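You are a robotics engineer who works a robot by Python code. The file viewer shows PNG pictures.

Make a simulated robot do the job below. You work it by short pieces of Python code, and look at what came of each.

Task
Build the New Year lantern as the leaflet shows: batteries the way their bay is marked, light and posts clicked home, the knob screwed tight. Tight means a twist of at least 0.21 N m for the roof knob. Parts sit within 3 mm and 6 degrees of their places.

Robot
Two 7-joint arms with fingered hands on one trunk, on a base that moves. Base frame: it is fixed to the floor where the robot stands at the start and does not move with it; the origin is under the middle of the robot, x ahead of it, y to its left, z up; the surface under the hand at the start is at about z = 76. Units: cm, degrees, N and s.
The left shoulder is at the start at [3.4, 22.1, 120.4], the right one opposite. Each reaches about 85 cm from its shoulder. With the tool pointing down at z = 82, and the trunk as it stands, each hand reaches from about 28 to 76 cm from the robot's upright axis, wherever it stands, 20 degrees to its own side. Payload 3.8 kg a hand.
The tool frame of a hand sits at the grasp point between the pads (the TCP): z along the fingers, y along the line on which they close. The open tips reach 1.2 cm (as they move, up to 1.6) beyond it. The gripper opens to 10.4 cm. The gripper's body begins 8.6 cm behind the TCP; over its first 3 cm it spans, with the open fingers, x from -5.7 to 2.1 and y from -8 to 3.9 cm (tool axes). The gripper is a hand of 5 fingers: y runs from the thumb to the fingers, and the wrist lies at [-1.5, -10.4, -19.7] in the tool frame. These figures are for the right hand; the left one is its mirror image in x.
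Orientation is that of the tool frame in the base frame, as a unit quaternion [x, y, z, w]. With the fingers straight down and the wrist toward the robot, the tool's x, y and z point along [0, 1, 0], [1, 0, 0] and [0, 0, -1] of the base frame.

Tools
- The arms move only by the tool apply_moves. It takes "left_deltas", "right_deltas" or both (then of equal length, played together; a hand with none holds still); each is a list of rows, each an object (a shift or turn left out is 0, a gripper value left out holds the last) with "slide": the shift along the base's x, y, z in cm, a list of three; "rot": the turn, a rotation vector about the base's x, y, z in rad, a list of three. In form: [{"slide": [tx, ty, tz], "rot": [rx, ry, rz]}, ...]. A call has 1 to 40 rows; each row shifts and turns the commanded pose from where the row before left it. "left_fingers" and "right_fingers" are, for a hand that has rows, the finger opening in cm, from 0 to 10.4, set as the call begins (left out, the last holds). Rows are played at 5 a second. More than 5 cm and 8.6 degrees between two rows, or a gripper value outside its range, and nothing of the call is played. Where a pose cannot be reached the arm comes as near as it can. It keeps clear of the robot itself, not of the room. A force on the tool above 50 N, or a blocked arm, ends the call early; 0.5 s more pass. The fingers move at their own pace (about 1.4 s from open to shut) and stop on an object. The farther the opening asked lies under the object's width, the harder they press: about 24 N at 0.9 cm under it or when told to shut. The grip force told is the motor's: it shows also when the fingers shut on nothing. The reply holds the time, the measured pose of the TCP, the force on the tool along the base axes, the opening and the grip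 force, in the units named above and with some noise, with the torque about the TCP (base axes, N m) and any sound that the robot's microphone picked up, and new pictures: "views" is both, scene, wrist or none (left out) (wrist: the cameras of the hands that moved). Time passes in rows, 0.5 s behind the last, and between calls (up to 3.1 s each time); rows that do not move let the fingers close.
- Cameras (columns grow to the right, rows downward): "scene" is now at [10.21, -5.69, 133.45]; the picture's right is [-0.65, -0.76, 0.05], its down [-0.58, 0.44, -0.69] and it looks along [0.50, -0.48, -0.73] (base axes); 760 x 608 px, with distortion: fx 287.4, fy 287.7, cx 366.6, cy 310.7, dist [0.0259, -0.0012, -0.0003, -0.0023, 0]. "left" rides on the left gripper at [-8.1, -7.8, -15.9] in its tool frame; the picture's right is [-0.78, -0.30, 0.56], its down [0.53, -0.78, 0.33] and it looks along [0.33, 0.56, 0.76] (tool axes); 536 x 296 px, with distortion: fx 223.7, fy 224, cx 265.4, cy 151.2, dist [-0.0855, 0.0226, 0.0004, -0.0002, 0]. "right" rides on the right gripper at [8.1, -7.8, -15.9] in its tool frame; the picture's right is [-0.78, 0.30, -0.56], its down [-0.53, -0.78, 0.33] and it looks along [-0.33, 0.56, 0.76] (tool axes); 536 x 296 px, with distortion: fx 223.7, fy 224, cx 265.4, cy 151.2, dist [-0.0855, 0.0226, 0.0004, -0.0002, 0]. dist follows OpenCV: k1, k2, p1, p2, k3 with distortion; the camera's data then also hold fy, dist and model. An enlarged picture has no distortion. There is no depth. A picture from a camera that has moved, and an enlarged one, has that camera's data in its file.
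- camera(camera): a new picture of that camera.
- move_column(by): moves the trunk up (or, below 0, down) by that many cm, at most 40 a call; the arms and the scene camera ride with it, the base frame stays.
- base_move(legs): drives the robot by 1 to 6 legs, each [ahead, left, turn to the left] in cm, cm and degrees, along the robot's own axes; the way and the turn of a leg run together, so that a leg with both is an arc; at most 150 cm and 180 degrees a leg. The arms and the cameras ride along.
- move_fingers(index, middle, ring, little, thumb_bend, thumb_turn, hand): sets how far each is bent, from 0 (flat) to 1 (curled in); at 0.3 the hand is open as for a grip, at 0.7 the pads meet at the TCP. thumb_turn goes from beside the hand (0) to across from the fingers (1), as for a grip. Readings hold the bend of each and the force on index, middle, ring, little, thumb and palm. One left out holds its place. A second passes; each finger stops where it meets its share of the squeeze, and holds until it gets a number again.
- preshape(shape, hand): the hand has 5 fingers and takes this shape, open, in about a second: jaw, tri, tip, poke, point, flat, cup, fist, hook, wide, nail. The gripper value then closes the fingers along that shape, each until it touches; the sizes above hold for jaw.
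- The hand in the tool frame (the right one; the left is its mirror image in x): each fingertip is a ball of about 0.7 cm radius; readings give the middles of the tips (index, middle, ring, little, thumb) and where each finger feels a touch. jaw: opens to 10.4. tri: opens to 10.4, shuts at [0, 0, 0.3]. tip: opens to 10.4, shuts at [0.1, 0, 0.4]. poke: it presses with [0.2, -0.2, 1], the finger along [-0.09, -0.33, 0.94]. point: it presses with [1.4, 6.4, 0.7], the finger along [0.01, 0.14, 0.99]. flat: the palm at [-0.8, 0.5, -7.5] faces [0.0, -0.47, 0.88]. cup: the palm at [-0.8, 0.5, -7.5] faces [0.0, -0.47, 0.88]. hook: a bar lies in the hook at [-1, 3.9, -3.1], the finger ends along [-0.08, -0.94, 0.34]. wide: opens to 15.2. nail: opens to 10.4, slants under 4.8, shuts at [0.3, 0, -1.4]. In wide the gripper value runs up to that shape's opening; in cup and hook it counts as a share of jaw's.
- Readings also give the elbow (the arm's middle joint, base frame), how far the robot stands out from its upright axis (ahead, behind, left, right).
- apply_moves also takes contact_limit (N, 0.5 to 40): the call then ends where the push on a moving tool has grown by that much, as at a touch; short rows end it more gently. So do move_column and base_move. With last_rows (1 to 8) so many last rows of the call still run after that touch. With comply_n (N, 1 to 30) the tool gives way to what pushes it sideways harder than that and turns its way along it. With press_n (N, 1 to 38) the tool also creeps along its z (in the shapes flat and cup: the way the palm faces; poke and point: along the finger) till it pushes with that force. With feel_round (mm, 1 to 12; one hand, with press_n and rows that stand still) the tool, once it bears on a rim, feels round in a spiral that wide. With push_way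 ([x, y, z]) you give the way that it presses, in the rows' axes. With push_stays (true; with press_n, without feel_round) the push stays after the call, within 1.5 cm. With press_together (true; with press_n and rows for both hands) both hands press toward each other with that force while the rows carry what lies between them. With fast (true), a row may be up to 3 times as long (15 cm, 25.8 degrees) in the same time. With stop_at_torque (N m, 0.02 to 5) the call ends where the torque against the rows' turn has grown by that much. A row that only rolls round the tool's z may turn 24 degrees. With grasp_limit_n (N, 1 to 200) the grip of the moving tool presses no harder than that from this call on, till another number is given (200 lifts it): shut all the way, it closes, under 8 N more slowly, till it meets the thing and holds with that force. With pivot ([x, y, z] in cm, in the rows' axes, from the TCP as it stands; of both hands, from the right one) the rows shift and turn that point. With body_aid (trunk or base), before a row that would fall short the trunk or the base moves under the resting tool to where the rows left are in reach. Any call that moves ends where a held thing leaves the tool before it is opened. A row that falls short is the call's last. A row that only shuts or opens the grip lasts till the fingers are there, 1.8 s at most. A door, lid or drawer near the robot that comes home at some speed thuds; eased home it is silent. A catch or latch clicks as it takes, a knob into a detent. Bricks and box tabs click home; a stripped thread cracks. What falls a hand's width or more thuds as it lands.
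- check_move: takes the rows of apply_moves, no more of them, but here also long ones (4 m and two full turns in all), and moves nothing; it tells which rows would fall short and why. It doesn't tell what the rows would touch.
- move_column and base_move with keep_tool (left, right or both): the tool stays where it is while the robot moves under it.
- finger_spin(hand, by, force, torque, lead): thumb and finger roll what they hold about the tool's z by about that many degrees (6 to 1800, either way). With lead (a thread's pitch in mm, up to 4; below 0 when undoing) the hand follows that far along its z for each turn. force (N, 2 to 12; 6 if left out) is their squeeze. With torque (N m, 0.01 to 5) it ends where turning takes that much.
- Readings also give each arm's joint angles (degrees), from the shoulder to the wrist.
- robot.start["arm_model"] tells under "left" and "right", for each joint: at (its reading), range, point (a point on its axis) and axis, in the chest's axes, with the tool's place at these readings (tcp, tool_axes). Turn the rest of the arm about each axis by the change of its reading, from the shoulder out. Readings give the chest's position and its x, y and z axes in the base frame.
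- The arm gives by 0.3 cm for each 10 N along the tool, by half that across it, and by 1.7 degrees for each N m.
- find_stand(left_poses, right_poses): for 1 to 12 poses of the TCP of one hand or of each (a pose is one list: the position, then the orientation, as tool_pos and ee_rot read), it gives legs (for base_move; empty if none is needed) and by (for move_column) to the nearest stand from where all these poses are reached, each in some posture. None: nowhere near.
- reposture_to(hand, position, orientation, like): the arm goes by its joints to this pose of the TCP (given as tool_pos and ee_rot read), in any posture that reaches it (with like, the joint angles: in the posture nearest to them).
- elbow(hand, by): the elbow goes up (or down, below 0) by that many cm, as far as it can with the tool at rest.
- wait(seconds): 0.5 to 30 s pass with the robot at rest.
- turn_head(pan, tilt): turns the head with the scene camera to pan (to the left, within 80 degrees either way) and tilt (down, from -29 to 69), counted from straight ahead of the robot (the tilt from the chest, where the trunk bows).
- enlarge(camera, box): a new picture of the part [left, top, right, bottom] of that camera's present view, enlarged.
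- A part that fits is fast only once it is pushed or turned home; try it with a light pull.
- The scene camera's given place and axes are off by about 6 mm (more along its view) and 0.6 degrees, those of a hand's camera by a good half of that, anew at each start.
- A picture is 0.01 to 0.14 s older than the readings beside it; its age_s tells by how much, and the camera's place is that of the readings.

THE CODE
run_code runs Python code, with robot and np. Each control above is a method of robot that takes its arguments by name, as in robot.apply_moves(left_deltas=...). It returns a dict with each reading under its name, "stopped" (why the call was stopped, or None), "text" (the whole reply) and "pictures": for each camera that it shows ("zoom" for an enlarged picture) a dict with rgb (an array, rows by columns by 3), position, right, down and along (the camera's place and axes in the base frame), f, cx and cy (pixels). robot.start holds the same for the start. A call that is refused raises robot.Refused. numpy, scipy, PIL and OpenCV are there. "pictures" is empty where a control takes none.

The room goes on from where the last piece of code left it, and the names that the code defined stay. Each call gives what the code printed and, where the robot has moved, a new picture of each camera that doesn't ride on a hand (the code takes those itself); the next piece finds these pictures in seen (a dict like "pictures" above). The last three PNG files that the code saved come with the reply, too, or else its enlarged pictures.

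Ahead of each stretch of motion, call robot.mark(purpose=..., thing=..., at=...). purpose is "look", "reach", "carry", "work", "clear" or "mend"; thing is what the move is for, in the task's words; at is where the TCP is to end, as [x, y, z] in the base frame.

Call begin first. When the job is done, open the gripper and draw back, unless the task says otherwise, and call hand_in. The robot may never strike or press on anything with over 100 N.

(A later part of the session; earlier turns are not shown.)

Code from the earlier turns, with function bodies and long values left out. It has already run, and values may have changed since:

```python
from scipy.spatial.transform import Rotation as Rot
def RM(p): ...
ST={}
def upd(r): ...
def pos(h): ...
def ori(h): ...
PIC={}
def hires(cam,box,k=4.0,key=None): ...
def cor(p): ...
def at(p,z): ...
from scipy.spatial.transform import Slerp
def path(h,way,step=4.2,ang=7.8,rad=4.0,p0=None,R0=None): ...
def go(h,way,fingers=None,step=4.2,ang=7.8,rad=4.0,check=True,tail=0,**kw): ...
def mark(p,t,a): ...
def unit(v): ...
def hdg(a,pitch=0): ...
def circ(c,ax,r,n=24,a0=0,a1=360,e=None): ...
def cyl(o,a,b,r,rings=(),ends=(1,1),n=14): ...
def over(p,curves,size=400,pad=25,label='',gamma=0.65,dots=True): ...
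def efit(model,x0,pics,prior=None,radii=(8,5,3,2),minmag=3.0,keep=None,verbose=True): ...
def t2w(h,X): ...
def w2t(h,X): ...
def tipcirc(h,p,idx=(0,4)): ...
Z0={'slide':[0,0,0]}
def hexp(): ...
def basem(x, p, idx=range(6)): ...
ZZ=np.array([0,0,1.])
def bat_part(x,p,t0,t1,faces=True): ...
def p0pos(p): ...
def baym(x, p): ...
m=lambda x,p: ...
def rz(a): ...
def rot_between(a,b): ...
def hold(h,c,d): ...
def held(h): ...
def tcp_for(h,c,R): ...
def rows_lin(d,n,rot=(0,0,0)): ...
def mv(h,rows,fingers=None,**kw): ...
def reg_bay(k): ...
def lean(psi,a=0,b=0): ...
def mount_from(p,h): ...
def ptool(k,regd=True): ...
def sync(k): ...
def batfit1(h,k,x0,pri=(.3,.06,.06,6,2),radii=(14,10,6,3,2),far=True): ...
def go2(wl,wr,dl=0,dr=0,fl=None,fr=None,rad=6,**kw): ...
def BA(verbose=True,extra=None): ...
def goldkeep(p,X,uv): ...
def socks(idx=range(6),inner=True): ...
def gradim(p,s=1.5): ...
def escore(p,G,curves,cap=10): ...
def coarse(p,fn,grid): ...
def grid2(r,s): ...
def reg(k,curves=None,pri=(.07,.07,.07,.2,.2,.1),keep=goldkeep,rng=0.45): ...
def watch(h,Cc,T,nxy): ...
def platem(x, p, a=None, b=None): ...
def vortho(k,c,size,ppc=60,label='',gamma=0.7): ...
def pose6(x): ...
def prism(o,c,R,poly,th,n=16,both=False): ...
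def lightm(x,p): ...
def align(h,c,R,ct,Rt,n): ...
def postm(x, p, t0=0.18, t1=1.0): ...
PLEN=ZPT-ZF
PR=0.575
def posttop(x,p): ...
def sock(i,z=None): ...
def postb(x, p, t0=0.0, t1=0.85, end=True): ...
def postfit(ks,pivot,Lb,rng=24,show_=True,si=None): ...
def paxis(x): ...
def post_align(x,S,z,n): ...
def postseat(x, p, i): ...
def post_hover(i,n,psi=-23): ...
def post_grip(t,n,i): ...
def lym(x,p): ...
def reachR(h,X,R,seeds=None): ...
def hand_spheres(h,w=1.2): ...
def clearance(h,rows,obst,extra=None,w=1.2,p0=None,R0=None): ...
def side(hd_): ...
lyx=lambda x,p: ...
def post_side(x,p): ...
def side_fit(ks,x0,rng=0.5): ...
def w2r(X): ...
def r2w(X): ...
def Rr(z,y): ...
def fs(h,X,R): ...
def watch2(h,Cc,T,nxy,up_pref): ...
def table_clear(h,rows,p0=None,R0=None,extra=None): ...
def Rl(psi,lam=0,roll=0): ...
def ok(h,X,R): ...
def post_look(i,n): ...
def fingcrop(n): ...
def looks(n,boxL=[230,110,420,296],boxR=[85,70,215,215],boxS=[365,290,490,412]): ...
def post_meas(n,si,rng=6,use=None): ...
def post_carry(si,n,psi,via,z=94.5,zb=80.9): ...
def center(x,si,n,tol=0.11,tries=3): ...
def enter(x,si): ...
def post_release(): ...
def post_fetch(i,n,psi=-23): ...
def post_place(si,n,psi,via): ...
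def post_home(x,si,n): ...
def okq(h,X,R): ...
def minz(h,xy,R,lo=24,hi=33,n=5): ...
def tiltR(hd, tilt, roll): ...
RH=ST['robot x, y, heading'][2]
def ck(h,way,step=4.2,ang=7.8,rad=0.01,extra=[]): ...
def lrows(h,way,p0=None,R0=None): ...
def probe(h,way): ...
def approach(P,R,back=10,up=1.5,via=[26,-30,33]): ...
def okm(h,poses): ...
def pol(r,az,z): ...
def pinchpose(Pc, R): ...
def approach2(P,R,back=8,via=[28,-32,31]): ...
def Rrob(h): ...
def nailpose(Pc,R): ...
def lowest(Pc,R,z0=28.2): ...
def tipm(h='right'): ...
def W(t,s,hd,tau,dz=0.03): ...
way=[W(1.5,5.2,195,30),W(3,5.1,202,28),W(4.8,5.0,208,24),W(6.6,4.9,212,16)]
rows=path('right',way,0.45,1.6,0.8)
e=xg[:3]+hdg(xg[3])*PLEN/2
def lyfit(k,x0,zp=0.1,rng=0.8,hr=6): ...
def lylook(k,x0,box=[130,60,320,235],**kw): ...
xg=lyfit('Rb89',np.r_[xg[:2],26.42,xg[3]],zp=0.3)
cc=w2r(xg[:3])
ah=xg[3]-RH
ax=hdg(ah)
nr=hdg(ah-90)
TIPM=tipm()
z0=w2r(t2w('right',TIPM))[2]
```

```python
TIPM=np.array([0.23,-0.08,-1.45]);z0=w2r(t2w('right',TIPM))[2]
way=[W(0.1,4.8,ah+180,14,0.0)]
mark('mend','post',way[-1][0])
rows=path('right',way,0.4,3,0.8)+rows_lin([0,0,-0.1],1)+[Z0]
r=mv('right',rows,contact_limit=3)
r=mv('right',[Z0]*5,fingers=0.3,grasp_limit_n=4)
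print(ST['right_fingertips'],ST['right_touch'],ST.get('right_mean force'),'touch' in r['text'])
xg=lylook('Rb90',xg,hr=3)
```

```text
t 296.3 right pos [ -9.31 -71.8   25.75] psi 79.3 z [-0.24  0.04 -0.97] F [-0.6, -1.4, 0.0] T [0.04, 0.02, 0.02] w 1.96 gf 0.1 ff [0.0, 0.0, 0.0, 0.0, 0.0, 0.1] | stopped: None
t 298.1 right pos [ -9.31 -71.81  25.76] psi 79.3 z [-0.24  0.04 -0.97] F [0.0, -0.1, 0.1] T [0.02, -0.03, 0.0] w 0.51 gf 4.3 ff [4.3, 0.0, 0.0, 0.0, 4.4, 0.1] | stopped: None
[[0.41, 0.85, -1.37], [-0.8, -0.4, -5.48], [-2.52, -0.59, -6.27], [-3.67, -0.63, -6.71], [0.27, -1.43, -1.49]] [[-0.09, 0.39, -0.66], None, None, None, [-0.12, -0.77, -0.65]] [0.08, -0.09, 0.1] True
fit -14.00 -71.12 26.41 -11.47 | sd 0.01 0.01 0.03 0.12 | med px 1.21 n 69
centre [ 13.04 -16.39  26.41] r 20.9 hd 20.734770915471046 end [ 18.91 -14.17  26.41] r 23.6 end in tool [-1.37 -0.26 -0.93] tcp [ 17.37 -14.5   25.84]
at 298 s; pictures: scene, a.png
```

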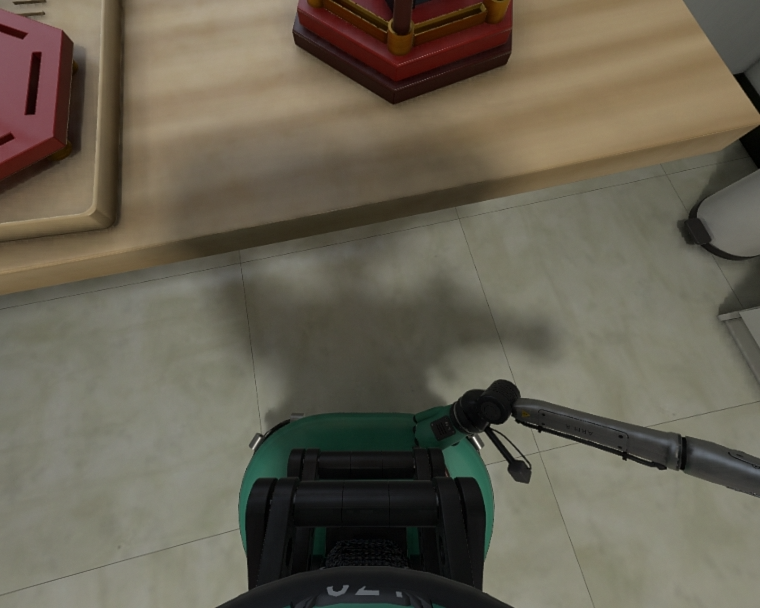

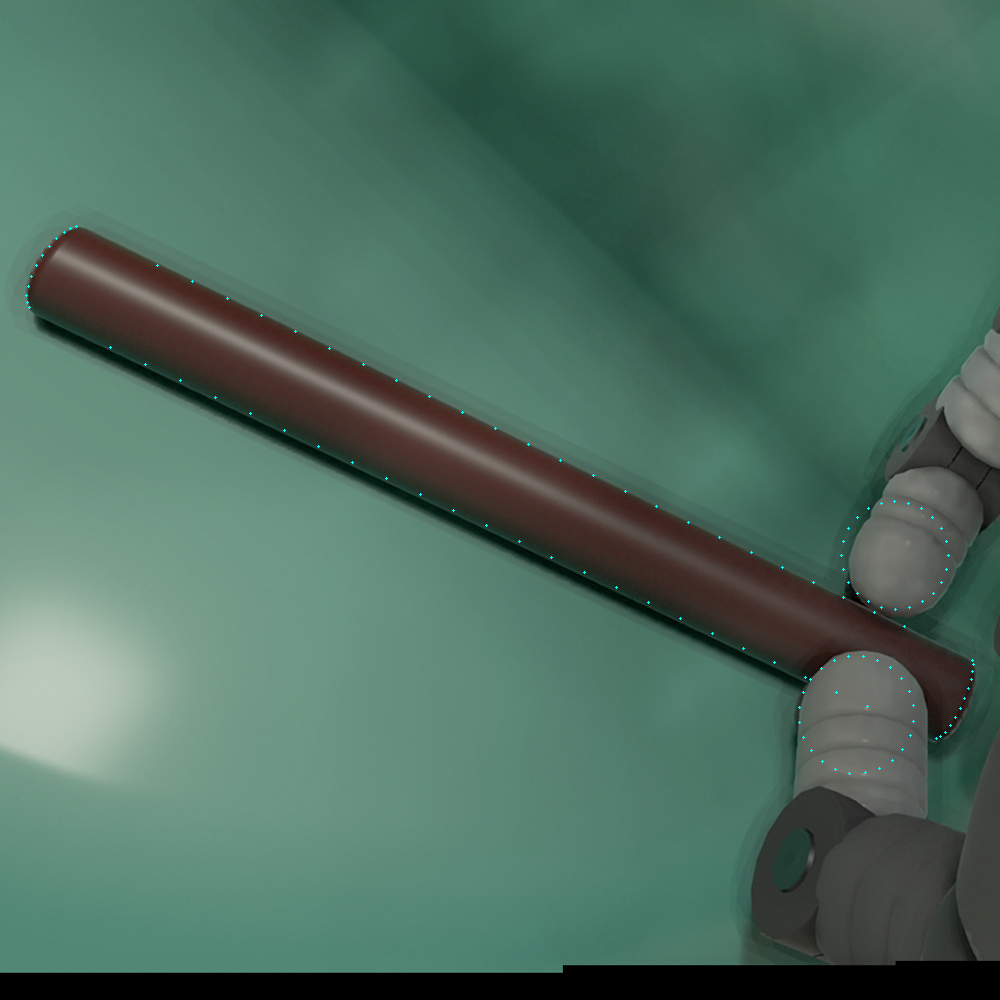

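```python
e=xg[:3]+hdg(xg[3])*PLEN/2;e_t=w2t('right',e);R0=ori('right');er=w2r(e);ah=xg[3]-RH
AZ=-45;et=pol(32.1,AZ,er[2]+0.12)
way=[]
for u in (0.33,0.66,1.0):
    R_=rz((AZ-ah)*u)*R0;X=er+(et-er)*u+hdg(10)*1.0*np.sin(np.pi*u);X[2]=er[2]+0.12
    way.append((r2w(X)-R_.apply(e_t),R_))
rows=path('right',way,0.8,3.2,1.5);print(len(rows),robot.check_move(right_deltas=rows)['text'][:250])
mark('mend','post',way[-1][0])
r=go('right',way,step=0.8,ang=3.2,rad=1.5,tail=1,contact_limit=4);print(ST['right_fingertips'],ST['right_touch'],w2r(ST['right_elbow']))
xg=lylook('Rb91',np.r_[r2w(pol(32.1-PLEN/2,AZ,26.42)),AZ+RH],hr=12,rng=1.2)
```

```text
22 every row is in reach
right fingertips at the last pose, as now bent (base frame): [[-8.3, -79.8, 27.2], [-9.1, -82.1, 31.1], [-8.8, -83.9, 31.3], [-8.7, -85.1, 31.5], [-10.5, -80.4, 27.4]]
t 302.9 right pos [ -9.31 -80.02  25.89] psi 13.4 z [-0.06  0.24 -0.97] F [1.4, -0.7, 0.6] T [0.0, 0.0, 0.03] w 0.51 gf 3.8 ff [3.6, 0.0, 0.0, 0.0, 3.5, 0.0] | stopped: None
[[0.4, 0.86, -1.21], [-0.8, -0.4, -5.48], [-2.52, -0.49, -6.24], [-3.65, -0.54, -6.8], [0.17, -1.41, -1.42]] [[-0.04, 0.36, -0.68], None, None, None, [-0.14, -0.86, -0.72]] [  8.12 -46.59  72.55]
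fit -10.74 -75.60 26.53 -74.63 | sd 0.01 0.01 0.03 0.11 | med px 0.51 n 66
centre [ 18.19 -18.44  26.53] r 25.9 hd -42.42881789620239 end [ 22.82 -22.68  26.53] r 32.2 end in tool [-1.45 -0.2  -0.84] tcp [ 21.8  -21.41  26.07]
at 303 s; pictures: scene, a.png
```

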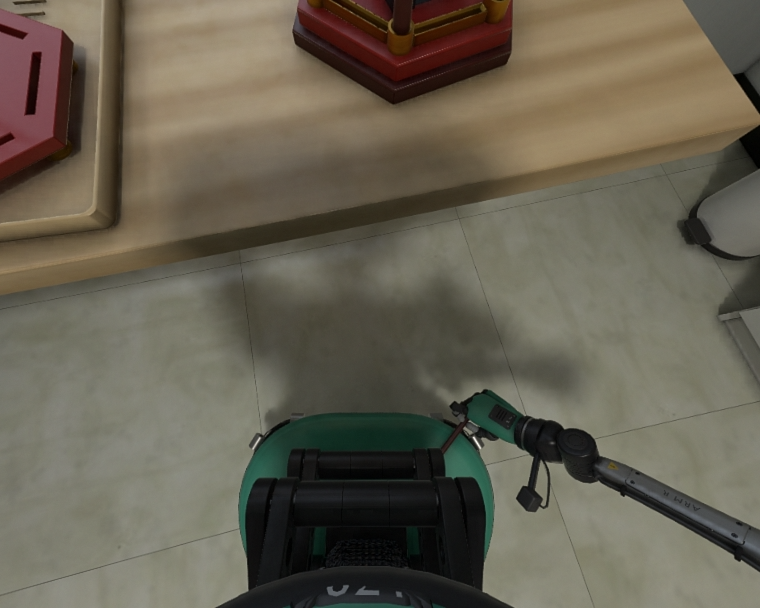

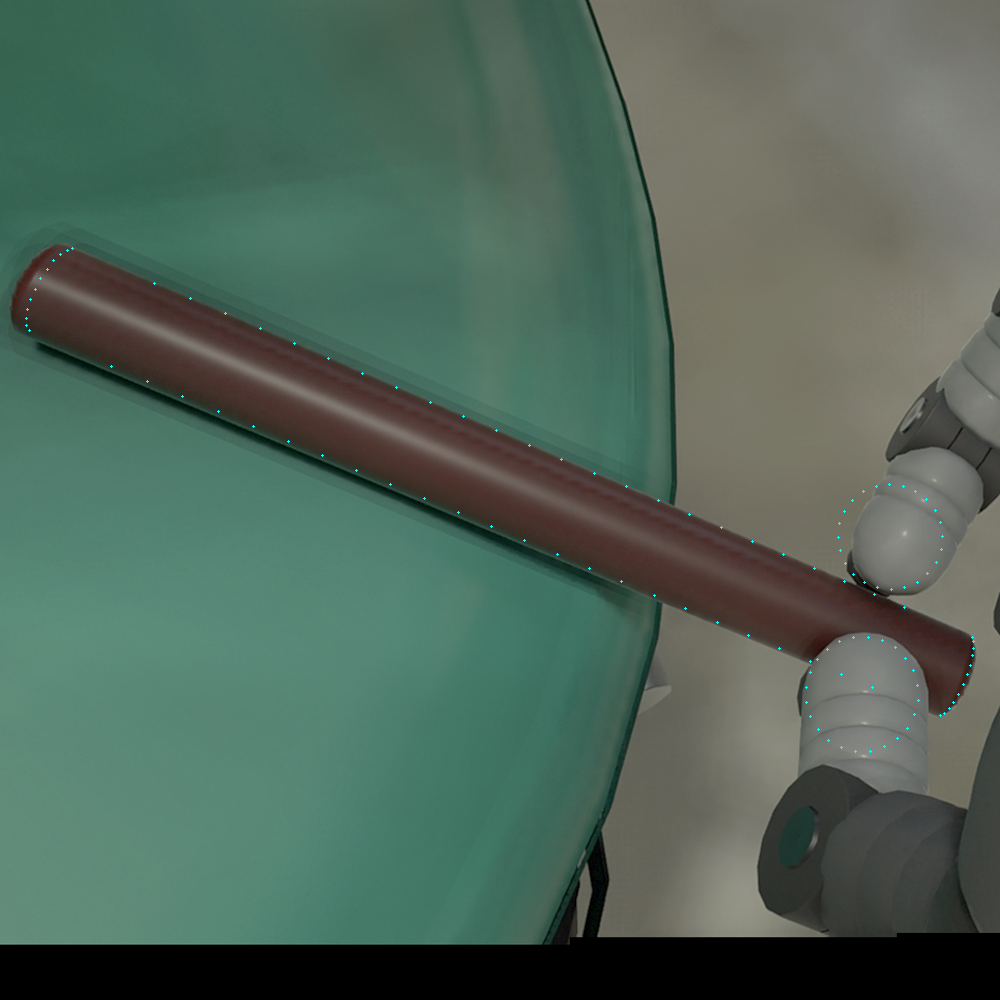

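```python
r=mv('right',rows_lin([0,0,-0.15],2)+[Z0])
r=mv('right',[Z0]*3,fingers=1.7);print(ST['right_fingertips'])
xg=lylook('Rb92',np.r_[xg[:2],26.42,xg[3]],hr=4,zp=0.3)
```

```text
t 303.8 right pos [ -9.21 -79.97  25.71] psi 13.4 z [-0.06  0.24 -0.97] F [-0.8, -0.6, 0.1] T [0.03, 0.02, 0.0] w 0.51 gf 3.6 ff [3.4, 0.1, 0.0, 0.0, 3.8, 0.0] | stopped: None
t 305.4 right pos [ -9.19 -79.97  25.69] psi 13.4 z [-0.06  0.24 -0.97] F [0.6, 0.1, -0.1] T [0.0, 0.04, 0.0] w 1.78 gf 0.1 ff [0.1, 0.0, 0.0, 0.0, 0.0, 0.0] | stopped: None
[[0.31, 1.62, -1.37], [-0.72, -0.42, -4.72], [-2.49, -0.84, -5.56], [-3.69, -0.7, -6.24], [0.21, -1.63, -1.59]]
fit -10.79 -75.42 26.46 -71.48 | sd 0.01 0.02 0.03 0.09 | med px 0.39 n 67
centre [ 18.05 -18.32  26.46] r 25.7 hd -39.28383616790802 end [ 22.91 -22.29  26.46] r 32.0 end in tool [-1.25 -0.02 -0.96] tcp [ 21.88 -21.27  25.84]
at 305 s; pictures: scene, a.png
```

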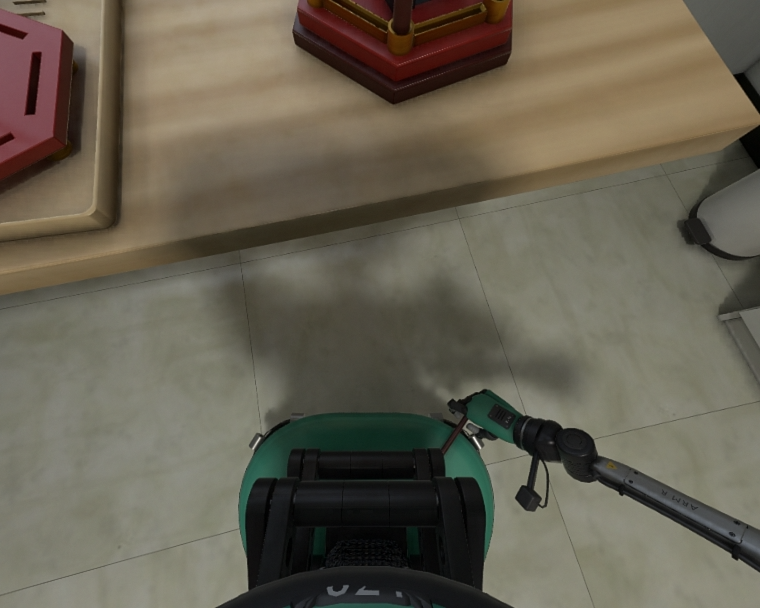

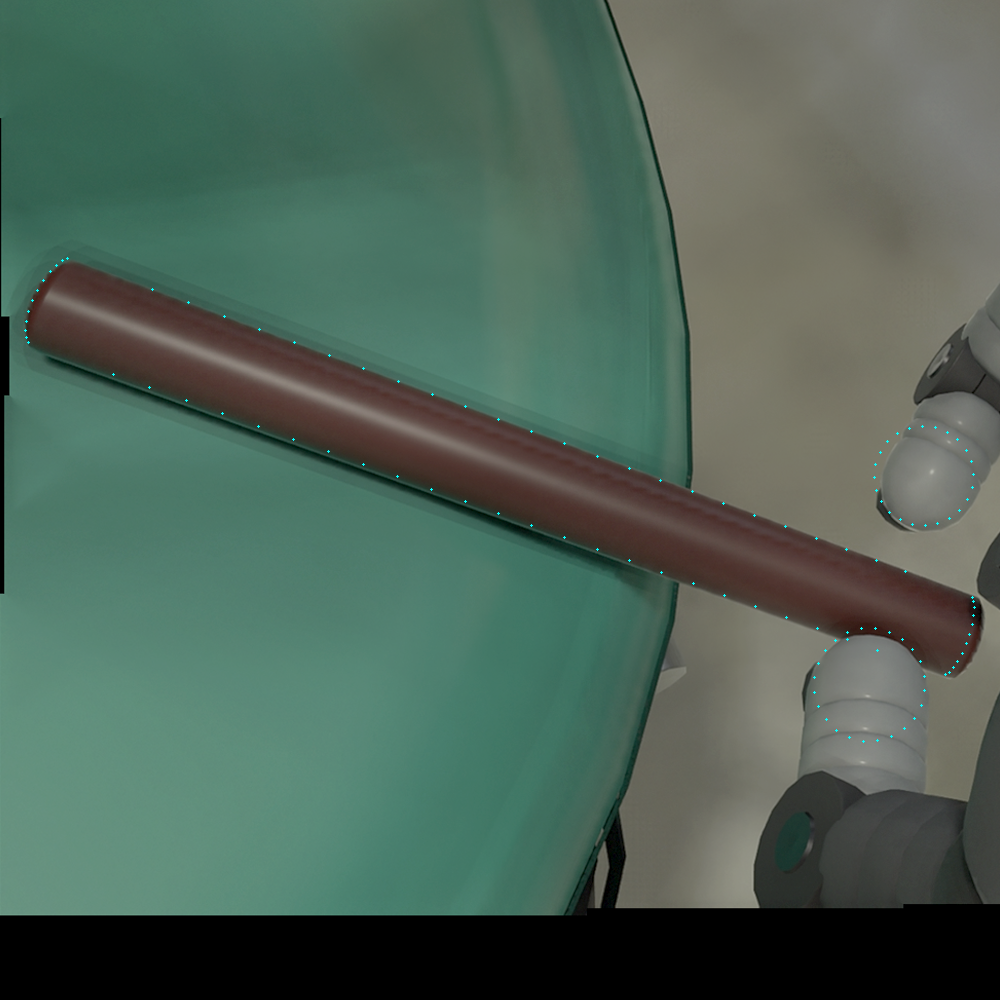

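```python
e=xg[:3]+hdg(xg[3])*(PLEN/2+0.03);er=w2r(e);ah=xg[3]-RH;ax=hdg(ah)
RC=tiltR(ah+180,88,180);p=w2r(pos('right'))
way=[(r2w(p+[0,0,2.5]),None),(r2w(er+ax*5+[0,0,3.5]),Slerp([0,1],Rot.concatenate([ori('right'),RC]))(0.5)),(r2w(er+ax*3.5+[0,0,0.3]),RC)]
rows=path('right',way,3,7.5,1.5);print(len(rows),robot.check_move(right_deltas=rows)['text'][:250])
mark('mend','post',way[-1][0])
r=go('right',way,step=3,ang=7.5,rad=1.5)
r=upd(robot.preshape(shape='tri',hand='right'))
r=go('right',[(r2w(er+ax*2.2),None)],fingers=2.8,step=0.5,tail=2);print(ST['right_fingertips'],w2r(ST['right_elbow']),ST['right_joint angles'])
xg=lylook('Rb93',xg,box=[150,110,330,280],hr=4,zp=0.3)
print(probe('right',[(r2w(er-ax*2.5),None)]))
```

```text
17 every row is in reach
right fingertips at the last pose, as now bent (base frame): [[-7.0, -85.9, 25.1], [-7.0, -89.4, 27.3], [-8.3, -90.8, 27.7], [-9.2, -91.8, 27.7], [-7.0, -86.0, 28.4]]
t 310.8 right pos [ -7.68 -84.73  26.67] psi -78.6 z [-0.32  0.95 -0.04] F [0.2, -0.4, -0.6] T [-0.02, 0.02, 0.02] w 1.78 gf 0.2 ff [0.0, 0.1, 0.1, 0.1, 0.0, 0.0] | stopped: None
t 314.0 right pos [ -8.17 -83.68  26.34] psi -78.6 z [-0.32  0.95 -0.04] F [-0.5, -0.1, -0.5] T [-0.04, 0.0, 0.01] w 2.69 gf 0.0 ff [0.0, 0.1, 0.0, 0.1, 0.0, 0.0] | stopped: None
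[[0.85, 2.03, 0.45], [-0.93, 2.07, 0.43], [-2.41, -0.72, -5.62], [-3.6, -0.71, -6.18], [0.09, -2.07, 0.32]] [ 20.37 -40.7   64.63] [39.8, 43.4, -59.1, 59.2, 95.3, -75.7, 31.8]
fit -12.16 -73.65 26.21 -71.23 | sd 0.13 0.18 0.07 0.15 | med px 0.57 n 68
centre [ 15.94 -17.55  26.21] r 23.7 hd -39.03306229825678 end [ 20.82 -21.51  26.21] r 29.9 end in tool [-0.52  0.04  4.43] tcp [ 24.58 -23.89  26.43]
(1, 1.3, "the arm would meet the robot's body", 0.0)
at 314 s; pictures: scene, a.png
```

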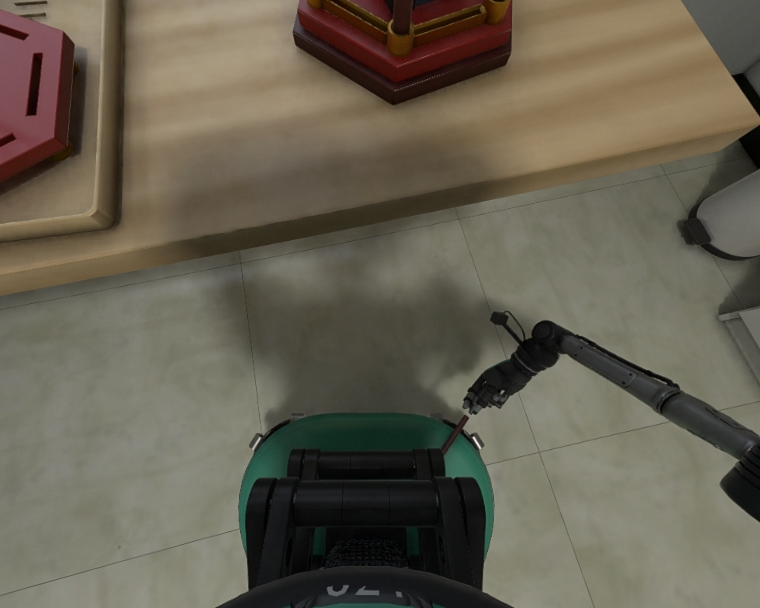

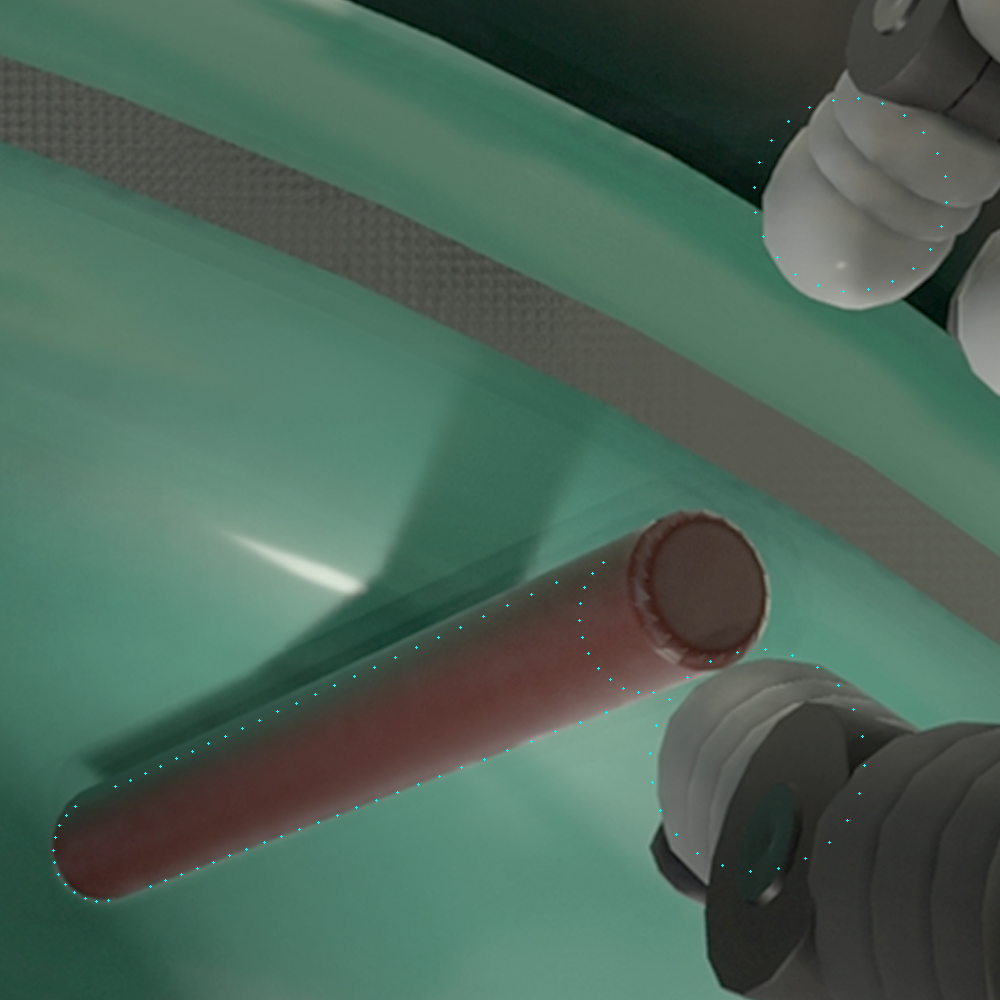

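```python
c=cor('Rb93');x0=np.r_[e-hdg(ah+RH)*(PLEN/2+0.03),ah+RH]
def lym2(x,p):
    d=hdg(x[3]);E=x[:3]+d*PLEN/2
    o=cyl(p['position'],x[:3]-d*(PLEN/2-0.06),x[:3]+d*(PLEN/2-0.1),PR,ends=(1,0),n=16)
    return o+[circ(E,d,0.46,30,0,348),circ(E-d*0.1,d,0.575,30,0,348)]
G=gradim(c);best=max([x0+np.r_[hdg(x0[3])*a+hdg(x0[3]+90)*b,0] for a in np.arange(-.6,.61,.05) for b in np.arange(-.6,.61,.05)],key=lambda y:escore(c,G,lym2(y,c)))
xg=efit(lym2,best,[c],prior=[.3,.3,.08,2],radii=(5,3,2));over(c,lym2(xg,c)+tipcirc('right',c,(0,1,4)),1000).save('a.png')
e=xg[:3]+hdg(xg[3])*PLEN/2;print(w2r(e),xg[3]-RH,'end in tool',w2t('right',e),ori('right').inv().apply(hdg(xg[3])))
d1=ori('right').apply(w2t('right',e)+[0,0,1.15]);print(probe('right',[(pos('right')+d1,None)]),probe('right',[(pos('right')+d1*1.3,None)]))
```

```text
fit -11.13 -75.27 26.57 -71.55 | sd 0.07 0.09 0.05 0.13 | med px 0.49 n 103
[ 22.53 -22.36  26.57] -39.345672885316375 end in tool [-0.1  -0.24  2.54] [-0.    0.04 -1.  ]
(1, 0.3, "the arm would meet the robot's body", 0.0) (1, 1.3, "the arm would meet the robot's body", 0.0)
at 314 s; pictures: scene, a.png
```

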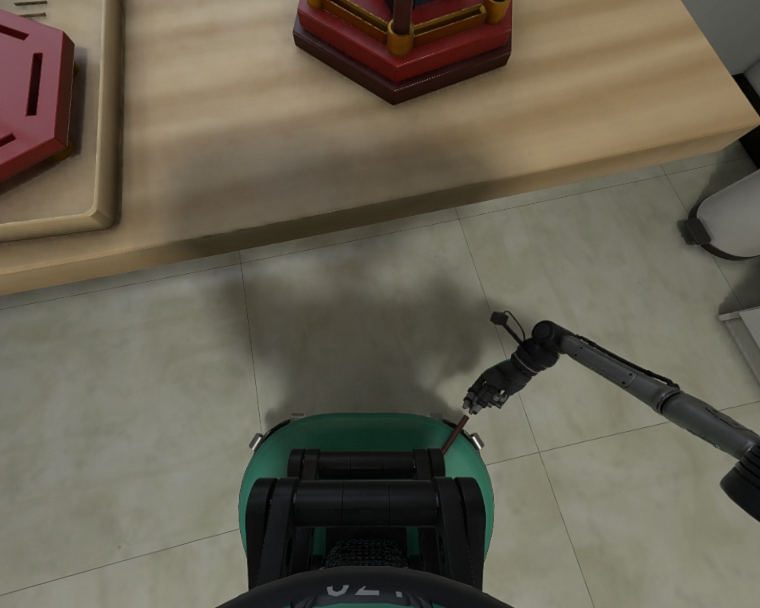

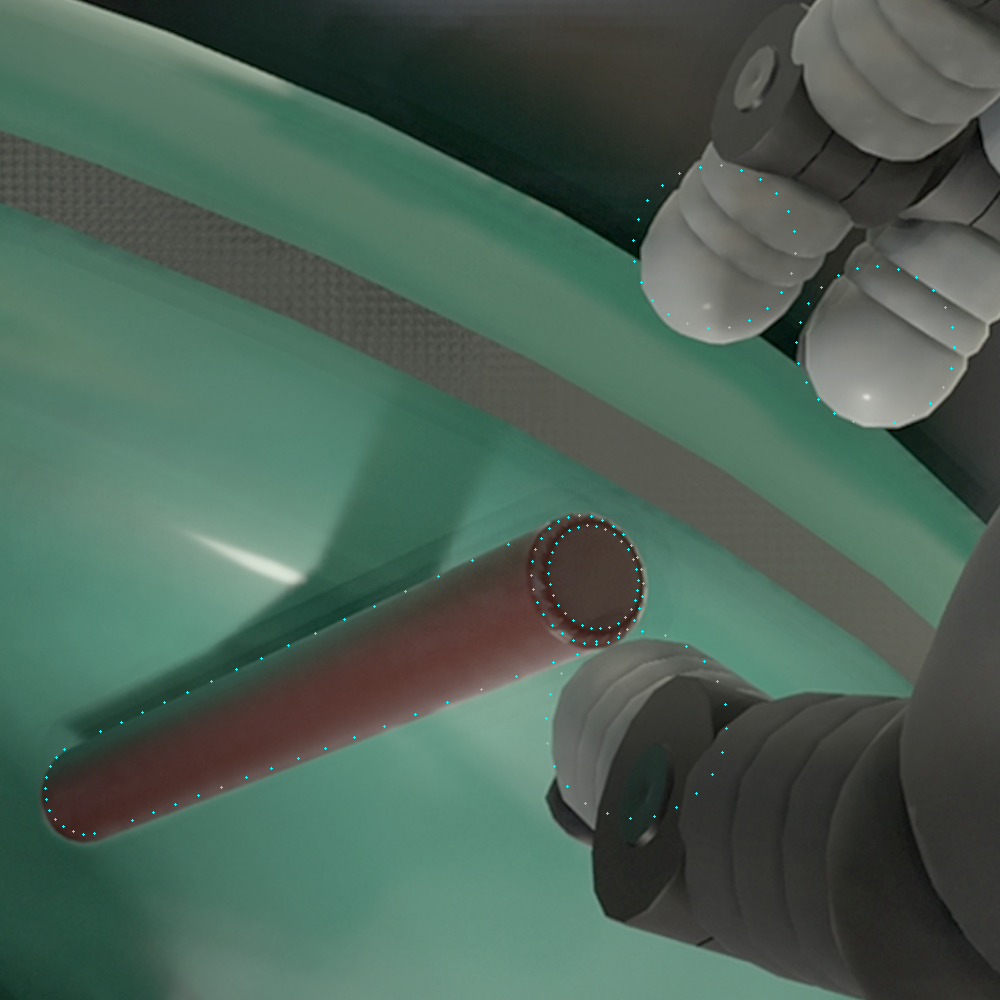

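```python
d1=ori('right').apply([-0.15,-0.17,0])-hdg(xg[3])*3.35
mark('mend','post',pos('right')+d1)
r=mv('right',rows_lin(d1*0.6,3)+rows_lin(d1*0.4,3)+[Z0],contact_limit=2)
hires('right',[150,110,330,280],6,'Rb94');sync('Rb94');c=cor('Rb94')
G=gradim(c);best=max([xg+np.r_[hdg(xg[3])*a+hdg(xg[3]+90)*b,0] for a in np.arange(-.6,.61,.05) for b in np.arange(-.6,.61,.05)],key=lambda y:escore(c,G,lym2(y,c)))
xg=efit(lym2,best,[c],prior=[.3,.3,.08,2],radii=(5,3,2));over(c,lym2(xg,c)+tipcirc('right',c,(0,1,4)),1000).save('a.png')
e=xg[:3]+hdg(xg[3])*PLEN/2;print(w2r(e),xg[3]-RH,'end in tool',w2t('right',e),'at tips',w2t('right',e-hdg(xg[3])*1.3),ST['right_fingertips'],probe('right',[(pos('right')-hdg(xg[3])*1,None)]))
```

```text
t 315.7 right pos [ -9.52 -80.37  26.52] psi -78.7 z [-0.32  0.95 -0.04] F [0.6, -0.3, 0.0] T [-0.01, -0.01, 0.02] w 2.61 gf 0.1 ff [0.0, 0.0, 0.1, 0.0, 0.1, 0.0] | stopped: None
fit -10.92 -75.52 26.67 -71.34 | sd 0.05 0.06 0.04 0.12 | med px 0.75 n 104
[ 22.86 -22.44  26.67] -39.14095394272509 end in tool [ 0.18 -0.01 -1.14] at tips [ 0.18 -0.06  0.16] [[0.92, 2.07, 0.35], [-0.93, 2.07, 0.43], [-2.54, -0.66, -5.5], [-3.6, -0.71, -6.18], [-0.06, -2.15, 0.28]] (1, 0.9, "the arm would meet the robot's body", 0.0)
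at 316 s; pictures: scene, a.png
```

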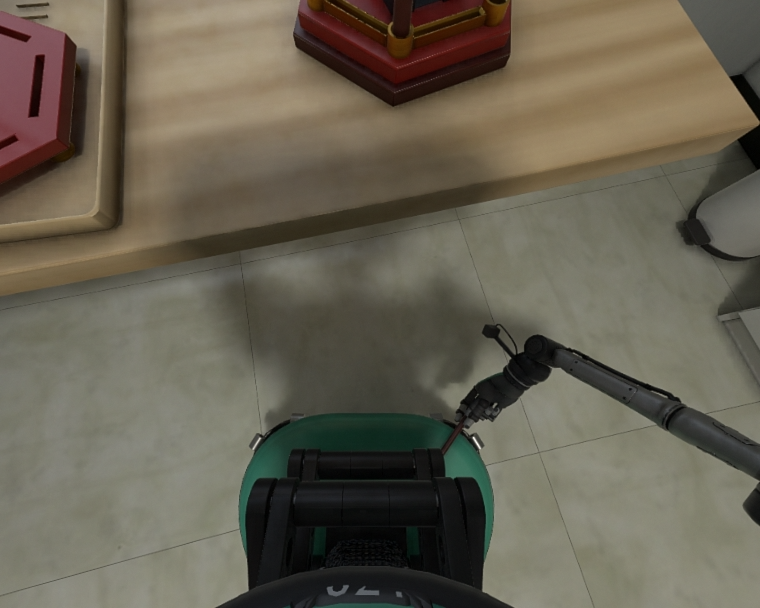

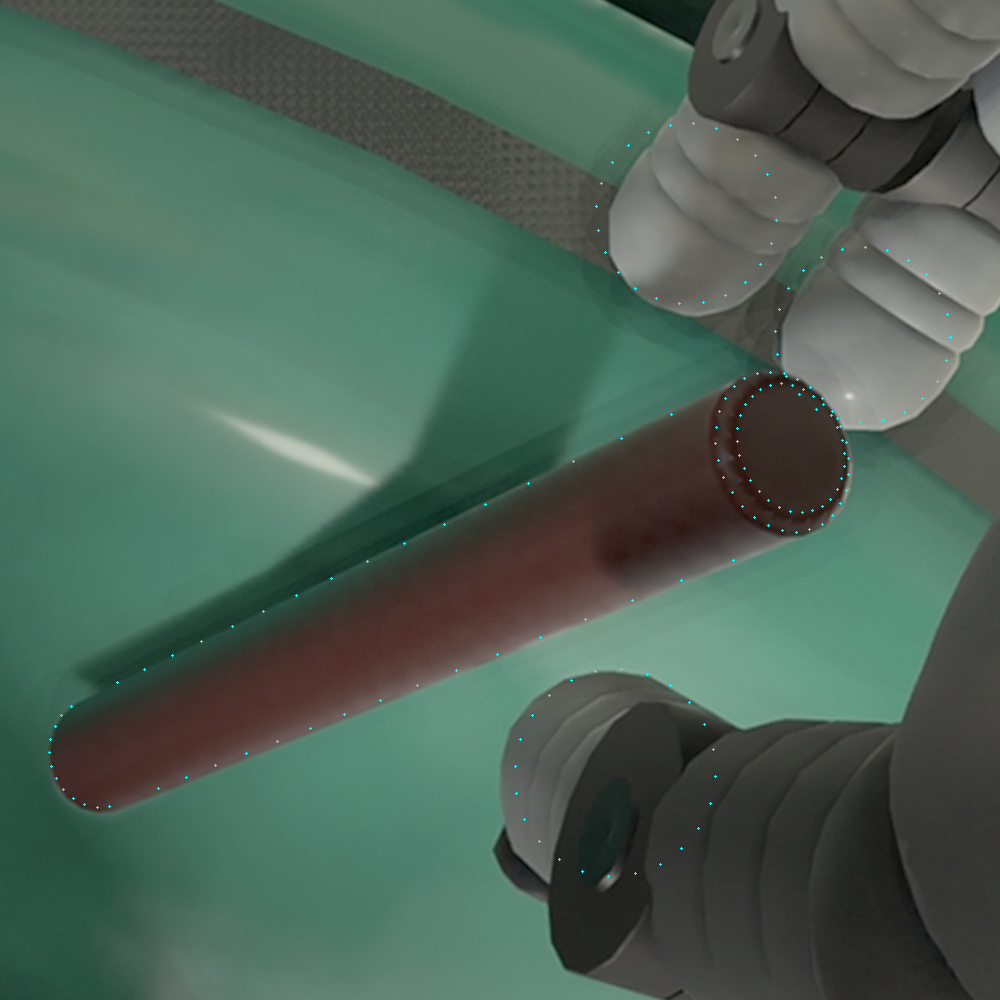

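```python
r=mv('right',[Z0]*5,fingers=0.2,grasp_limit_n=10);print(ST['right_touch'],ST['right_fingertips'])
hires('right',[150,110,330,280],6,'Rb95');sync('Rb95');c=cor('Rb95');over(c,lym2(xg,c)+tipcirc('right',c,(0,1,4)),1000).save('a.png')
```

```text
t 317.7 right pos [ -9.52 -80.39  26.55] psi -78.5 z [-0.32  0.95 -0.04] F [0.0, 1.3, 1.1] T [0.03, 0.01, 0.0] w 0.49 gf 7.3 ff [5.4, 2.5, 0.0, 0.1, 6.2, 0.0] | stopped: None
[[0.57, 0.68, 0.26], [-0.22, 0.24, 0.33], None, None, [0.07, -0.44, 0.33]] [[0.85, 1.14, 0.46], [-0.9, 0.39, 0.29], [-2.56, -0.67, -6.33], [-3.58, -0.65, -6.92], [-0.08, -0.96, 0.19]]
at 318 s; pictures: scene, a.png
```

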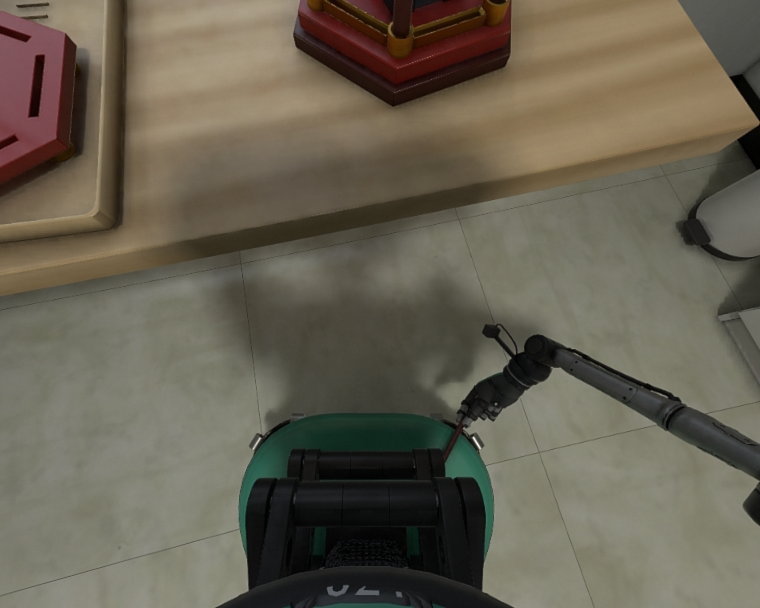

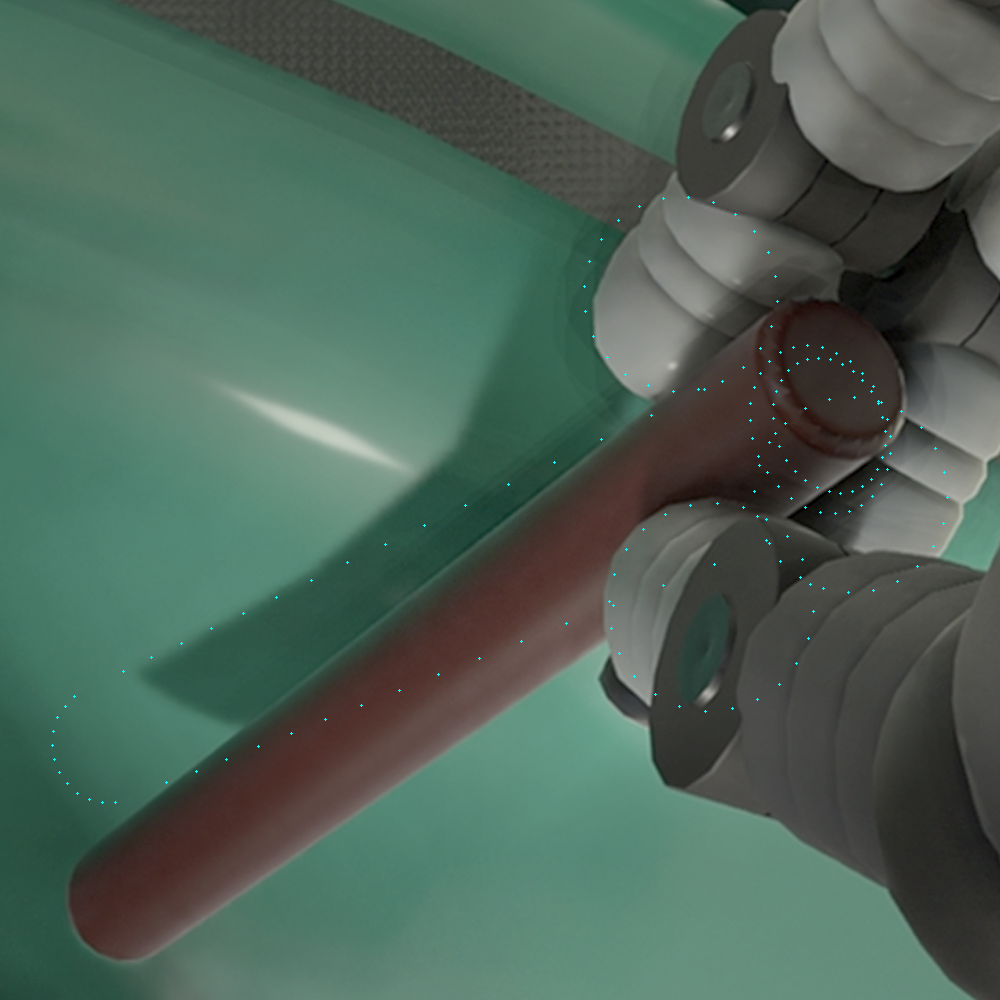

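```python
def inhand(k,E0,t0,pri=(.12,.12,.3,10,10),rng=14):
    c=cor(k);h=PIC[k]['cam'];p_,R_=ptool(k)
    def mod(x,p):
        d=R_.apply(unit([np.tan(np.radians(x[3])),np.tan(np.radians(x[4])),1]));E=p_+R_.apply(x[:3]+0)
        return cyl(p['position'],E+d*3.0,E+d*(PLEN-0.06),PR,ends=(0,1),n=20)+[circ(E,d,0.46,24,0,345),circ(E+d*0.1,d,0.575,24,0,345)]
    G=gradim(c);x=np.r_[E0,t0]
    x=max([x+[a,b,0,0,0] for a in np.arange(-.6,.61,.04) for b in np.arange(-.6,.61,.04)],key=lambda y:escore(c,G,mod(y,c)[-2:]))
    x=max([x+[0,0,0,a,b] for a in np.arange(-rng,rng+.1,.7) for b in np.arange(-rng,rng+.1,.7)],key=lambda y:escore(c,G,mod(y,c)[:3]))
    x=efit(mod,x,[c],prior=pri,radii=(8,5,3,2));over(c,mod(x,c),800).save('a.png')
    d=unit([np.tan(np.radians(x[3])),np.tan(np.radians(x[4])),1]);print('axis at tips',x[:3]+d*(0.35-x[2]),'foot in tool',x[:3]+d*PLEN);return x[:3]+d*PLEN,-d
b_,d_=inhand('Rb95',[0.3,0.3,-1.0],[0,-8]);print('tail',w2r(t2w('right',b_)),'head',w2r(t2w('right',b_+d_*PLEN)))
```

```text
fit 0.19 0.43 -1.10 -3.43 -10.21 | sd 0.06 0.06 0.10 0.15 0.21 | med px 0.51 n 100
axis at tips [0.11 0.18 0.32] foot in tool [-0.55 -1.79 11.23]
tail [ 12.77 -15.19  27.99] head [ 22.87 -22.43  26.25]
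at 318 s; pictures: a.png
```

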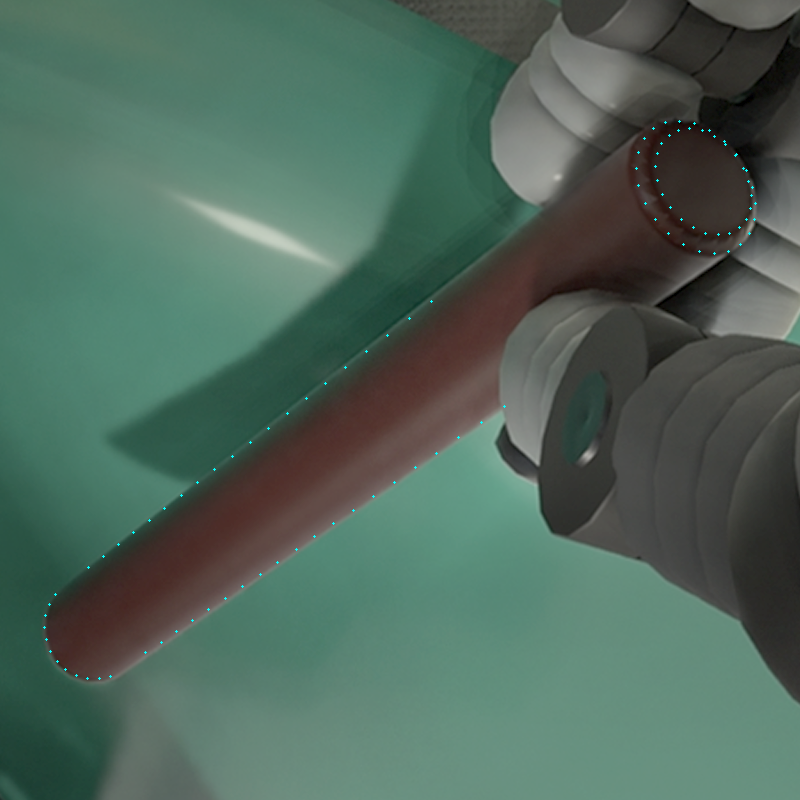

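```python
axw=unit(at(t2w('right',b_+d_*PLEN)-t2w('right',b_),0));piv=pos('right')-axw*2.1
D=Rot.from_rotvec(np.radians(7.3)*np.cross(ZZ,-axw));print(D.apply(-axw))
r=mv('right',align('right',piv,Rot.identity(),piv+axw*0.1,D,5)+[Z0],contact_limit=4)
r=mv('right',[Z0]*4,fingers=1.8);print(ST['right_fingertips'])
hires('right',[150,110,330,280],6,'Rb96');sync('Rb96');b_,d_=inhand('Rb96',[0.2,0.4,-1.0],[-3,-9],rng=6);print('tail',w2r(t2w('right',b_)),'head',w2r(t2w('right',b_+d_*PLEN)))
```

```text
[-0.37  0.92 -0.13]
t 319.1 right pos [ -9.34 -80.51  26.79] psi -68.4 z [-0.32  0.94 -0.16] F [1.1, 0.3, 0.1] T [-0.02, 0.0, 0.02] w 0.65 gf 7.3 ff [6.0, 1.9, 0.1, 0.0, 5.2, 0.1] | stopped: None
t 321.0 right pos [ -9.36 -80.52  26.78] psi -68.4 z [-0.32  0.94 -0.16] F [-0.3, -0.2, 1.2] T [0.01, 0.0, -0.03] w 1.82 gf 0.1 ff [0.0, 0.0, 0.0, 0.1, 0.0, 0.0] | stopped: None
[[0.94, 1.59, 0.37], [-0.84, 1.61, 0.4], [-2.57, -0.67, -5.58], [-3.68, -0.82, -6.23], [-0.01, -1.68, 0.28]]
fit 0.30 0.45 -1.09 -3.93 -9.50 | sd 0.05 0.06 0.10 0.13 0.19 | med px 0.45 n 99
axis at tips [0.2  0.21 0.33] foot in tool [-0.55 -1.62 11.26]
tail [ 12.76 -15.33  26.84] head [ 23.03 -22.53  26.78]
at 321 s; pictures: scene, a.png
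```

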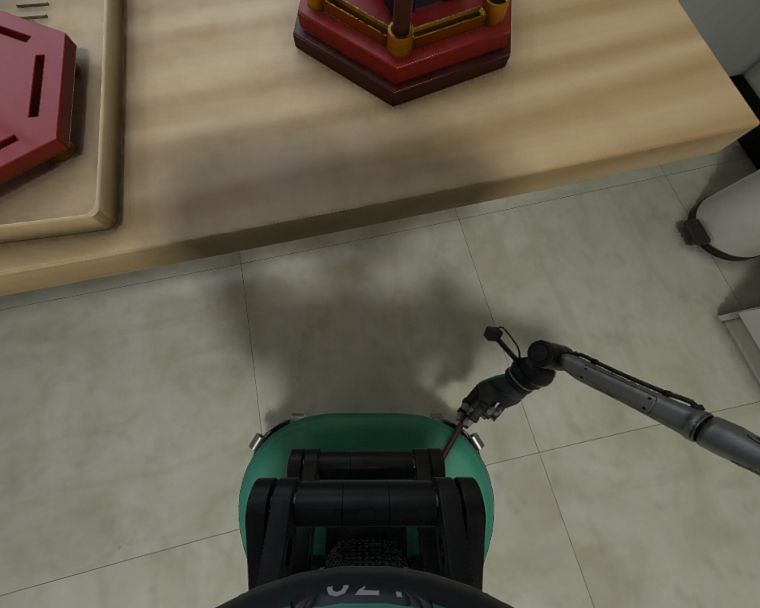

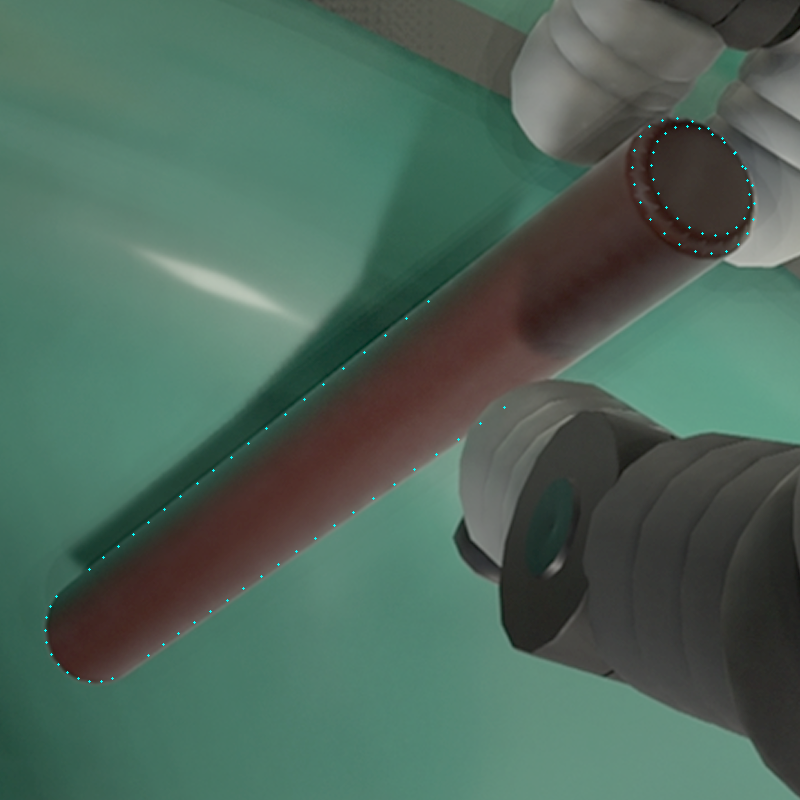

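```python
r=mv('right',rows_lin(ori('right').apply([0.3,0.08,0]),2)+[Z0])
hires('right',[150,110,330,280],6,'Rb97');sync('Rb97');b_,d_=inhand('Rb97',[0.0,0.38,-1.09],[-3.9,-9.5],rng=3,pri=(.2,.2,.05,10,10))
```

```text
t 321.7 right pos [ -9.06 -80.43  26.78] psi -69.0 z [-0.32  0.93 -0.16] F [-0.3, -0.9, 0.5] T [0.01, -0.01, 0.01] w 1.82 gf 0.2 ff [0.0, 0.0, 0.1, 0.1, 0.0, 0.1] | stopped: None
fit 0.06 0.35 -1.10 -3.99 -9.45 | sd 0.03 0.03 0.05 0.10 0.12 | med px 0.49 n 99
axis at tips [-0.04  0.11  0.33] foot in tool [-0.81 -1.71 11.25]
at 322 s; pictures: scene, a.png
```

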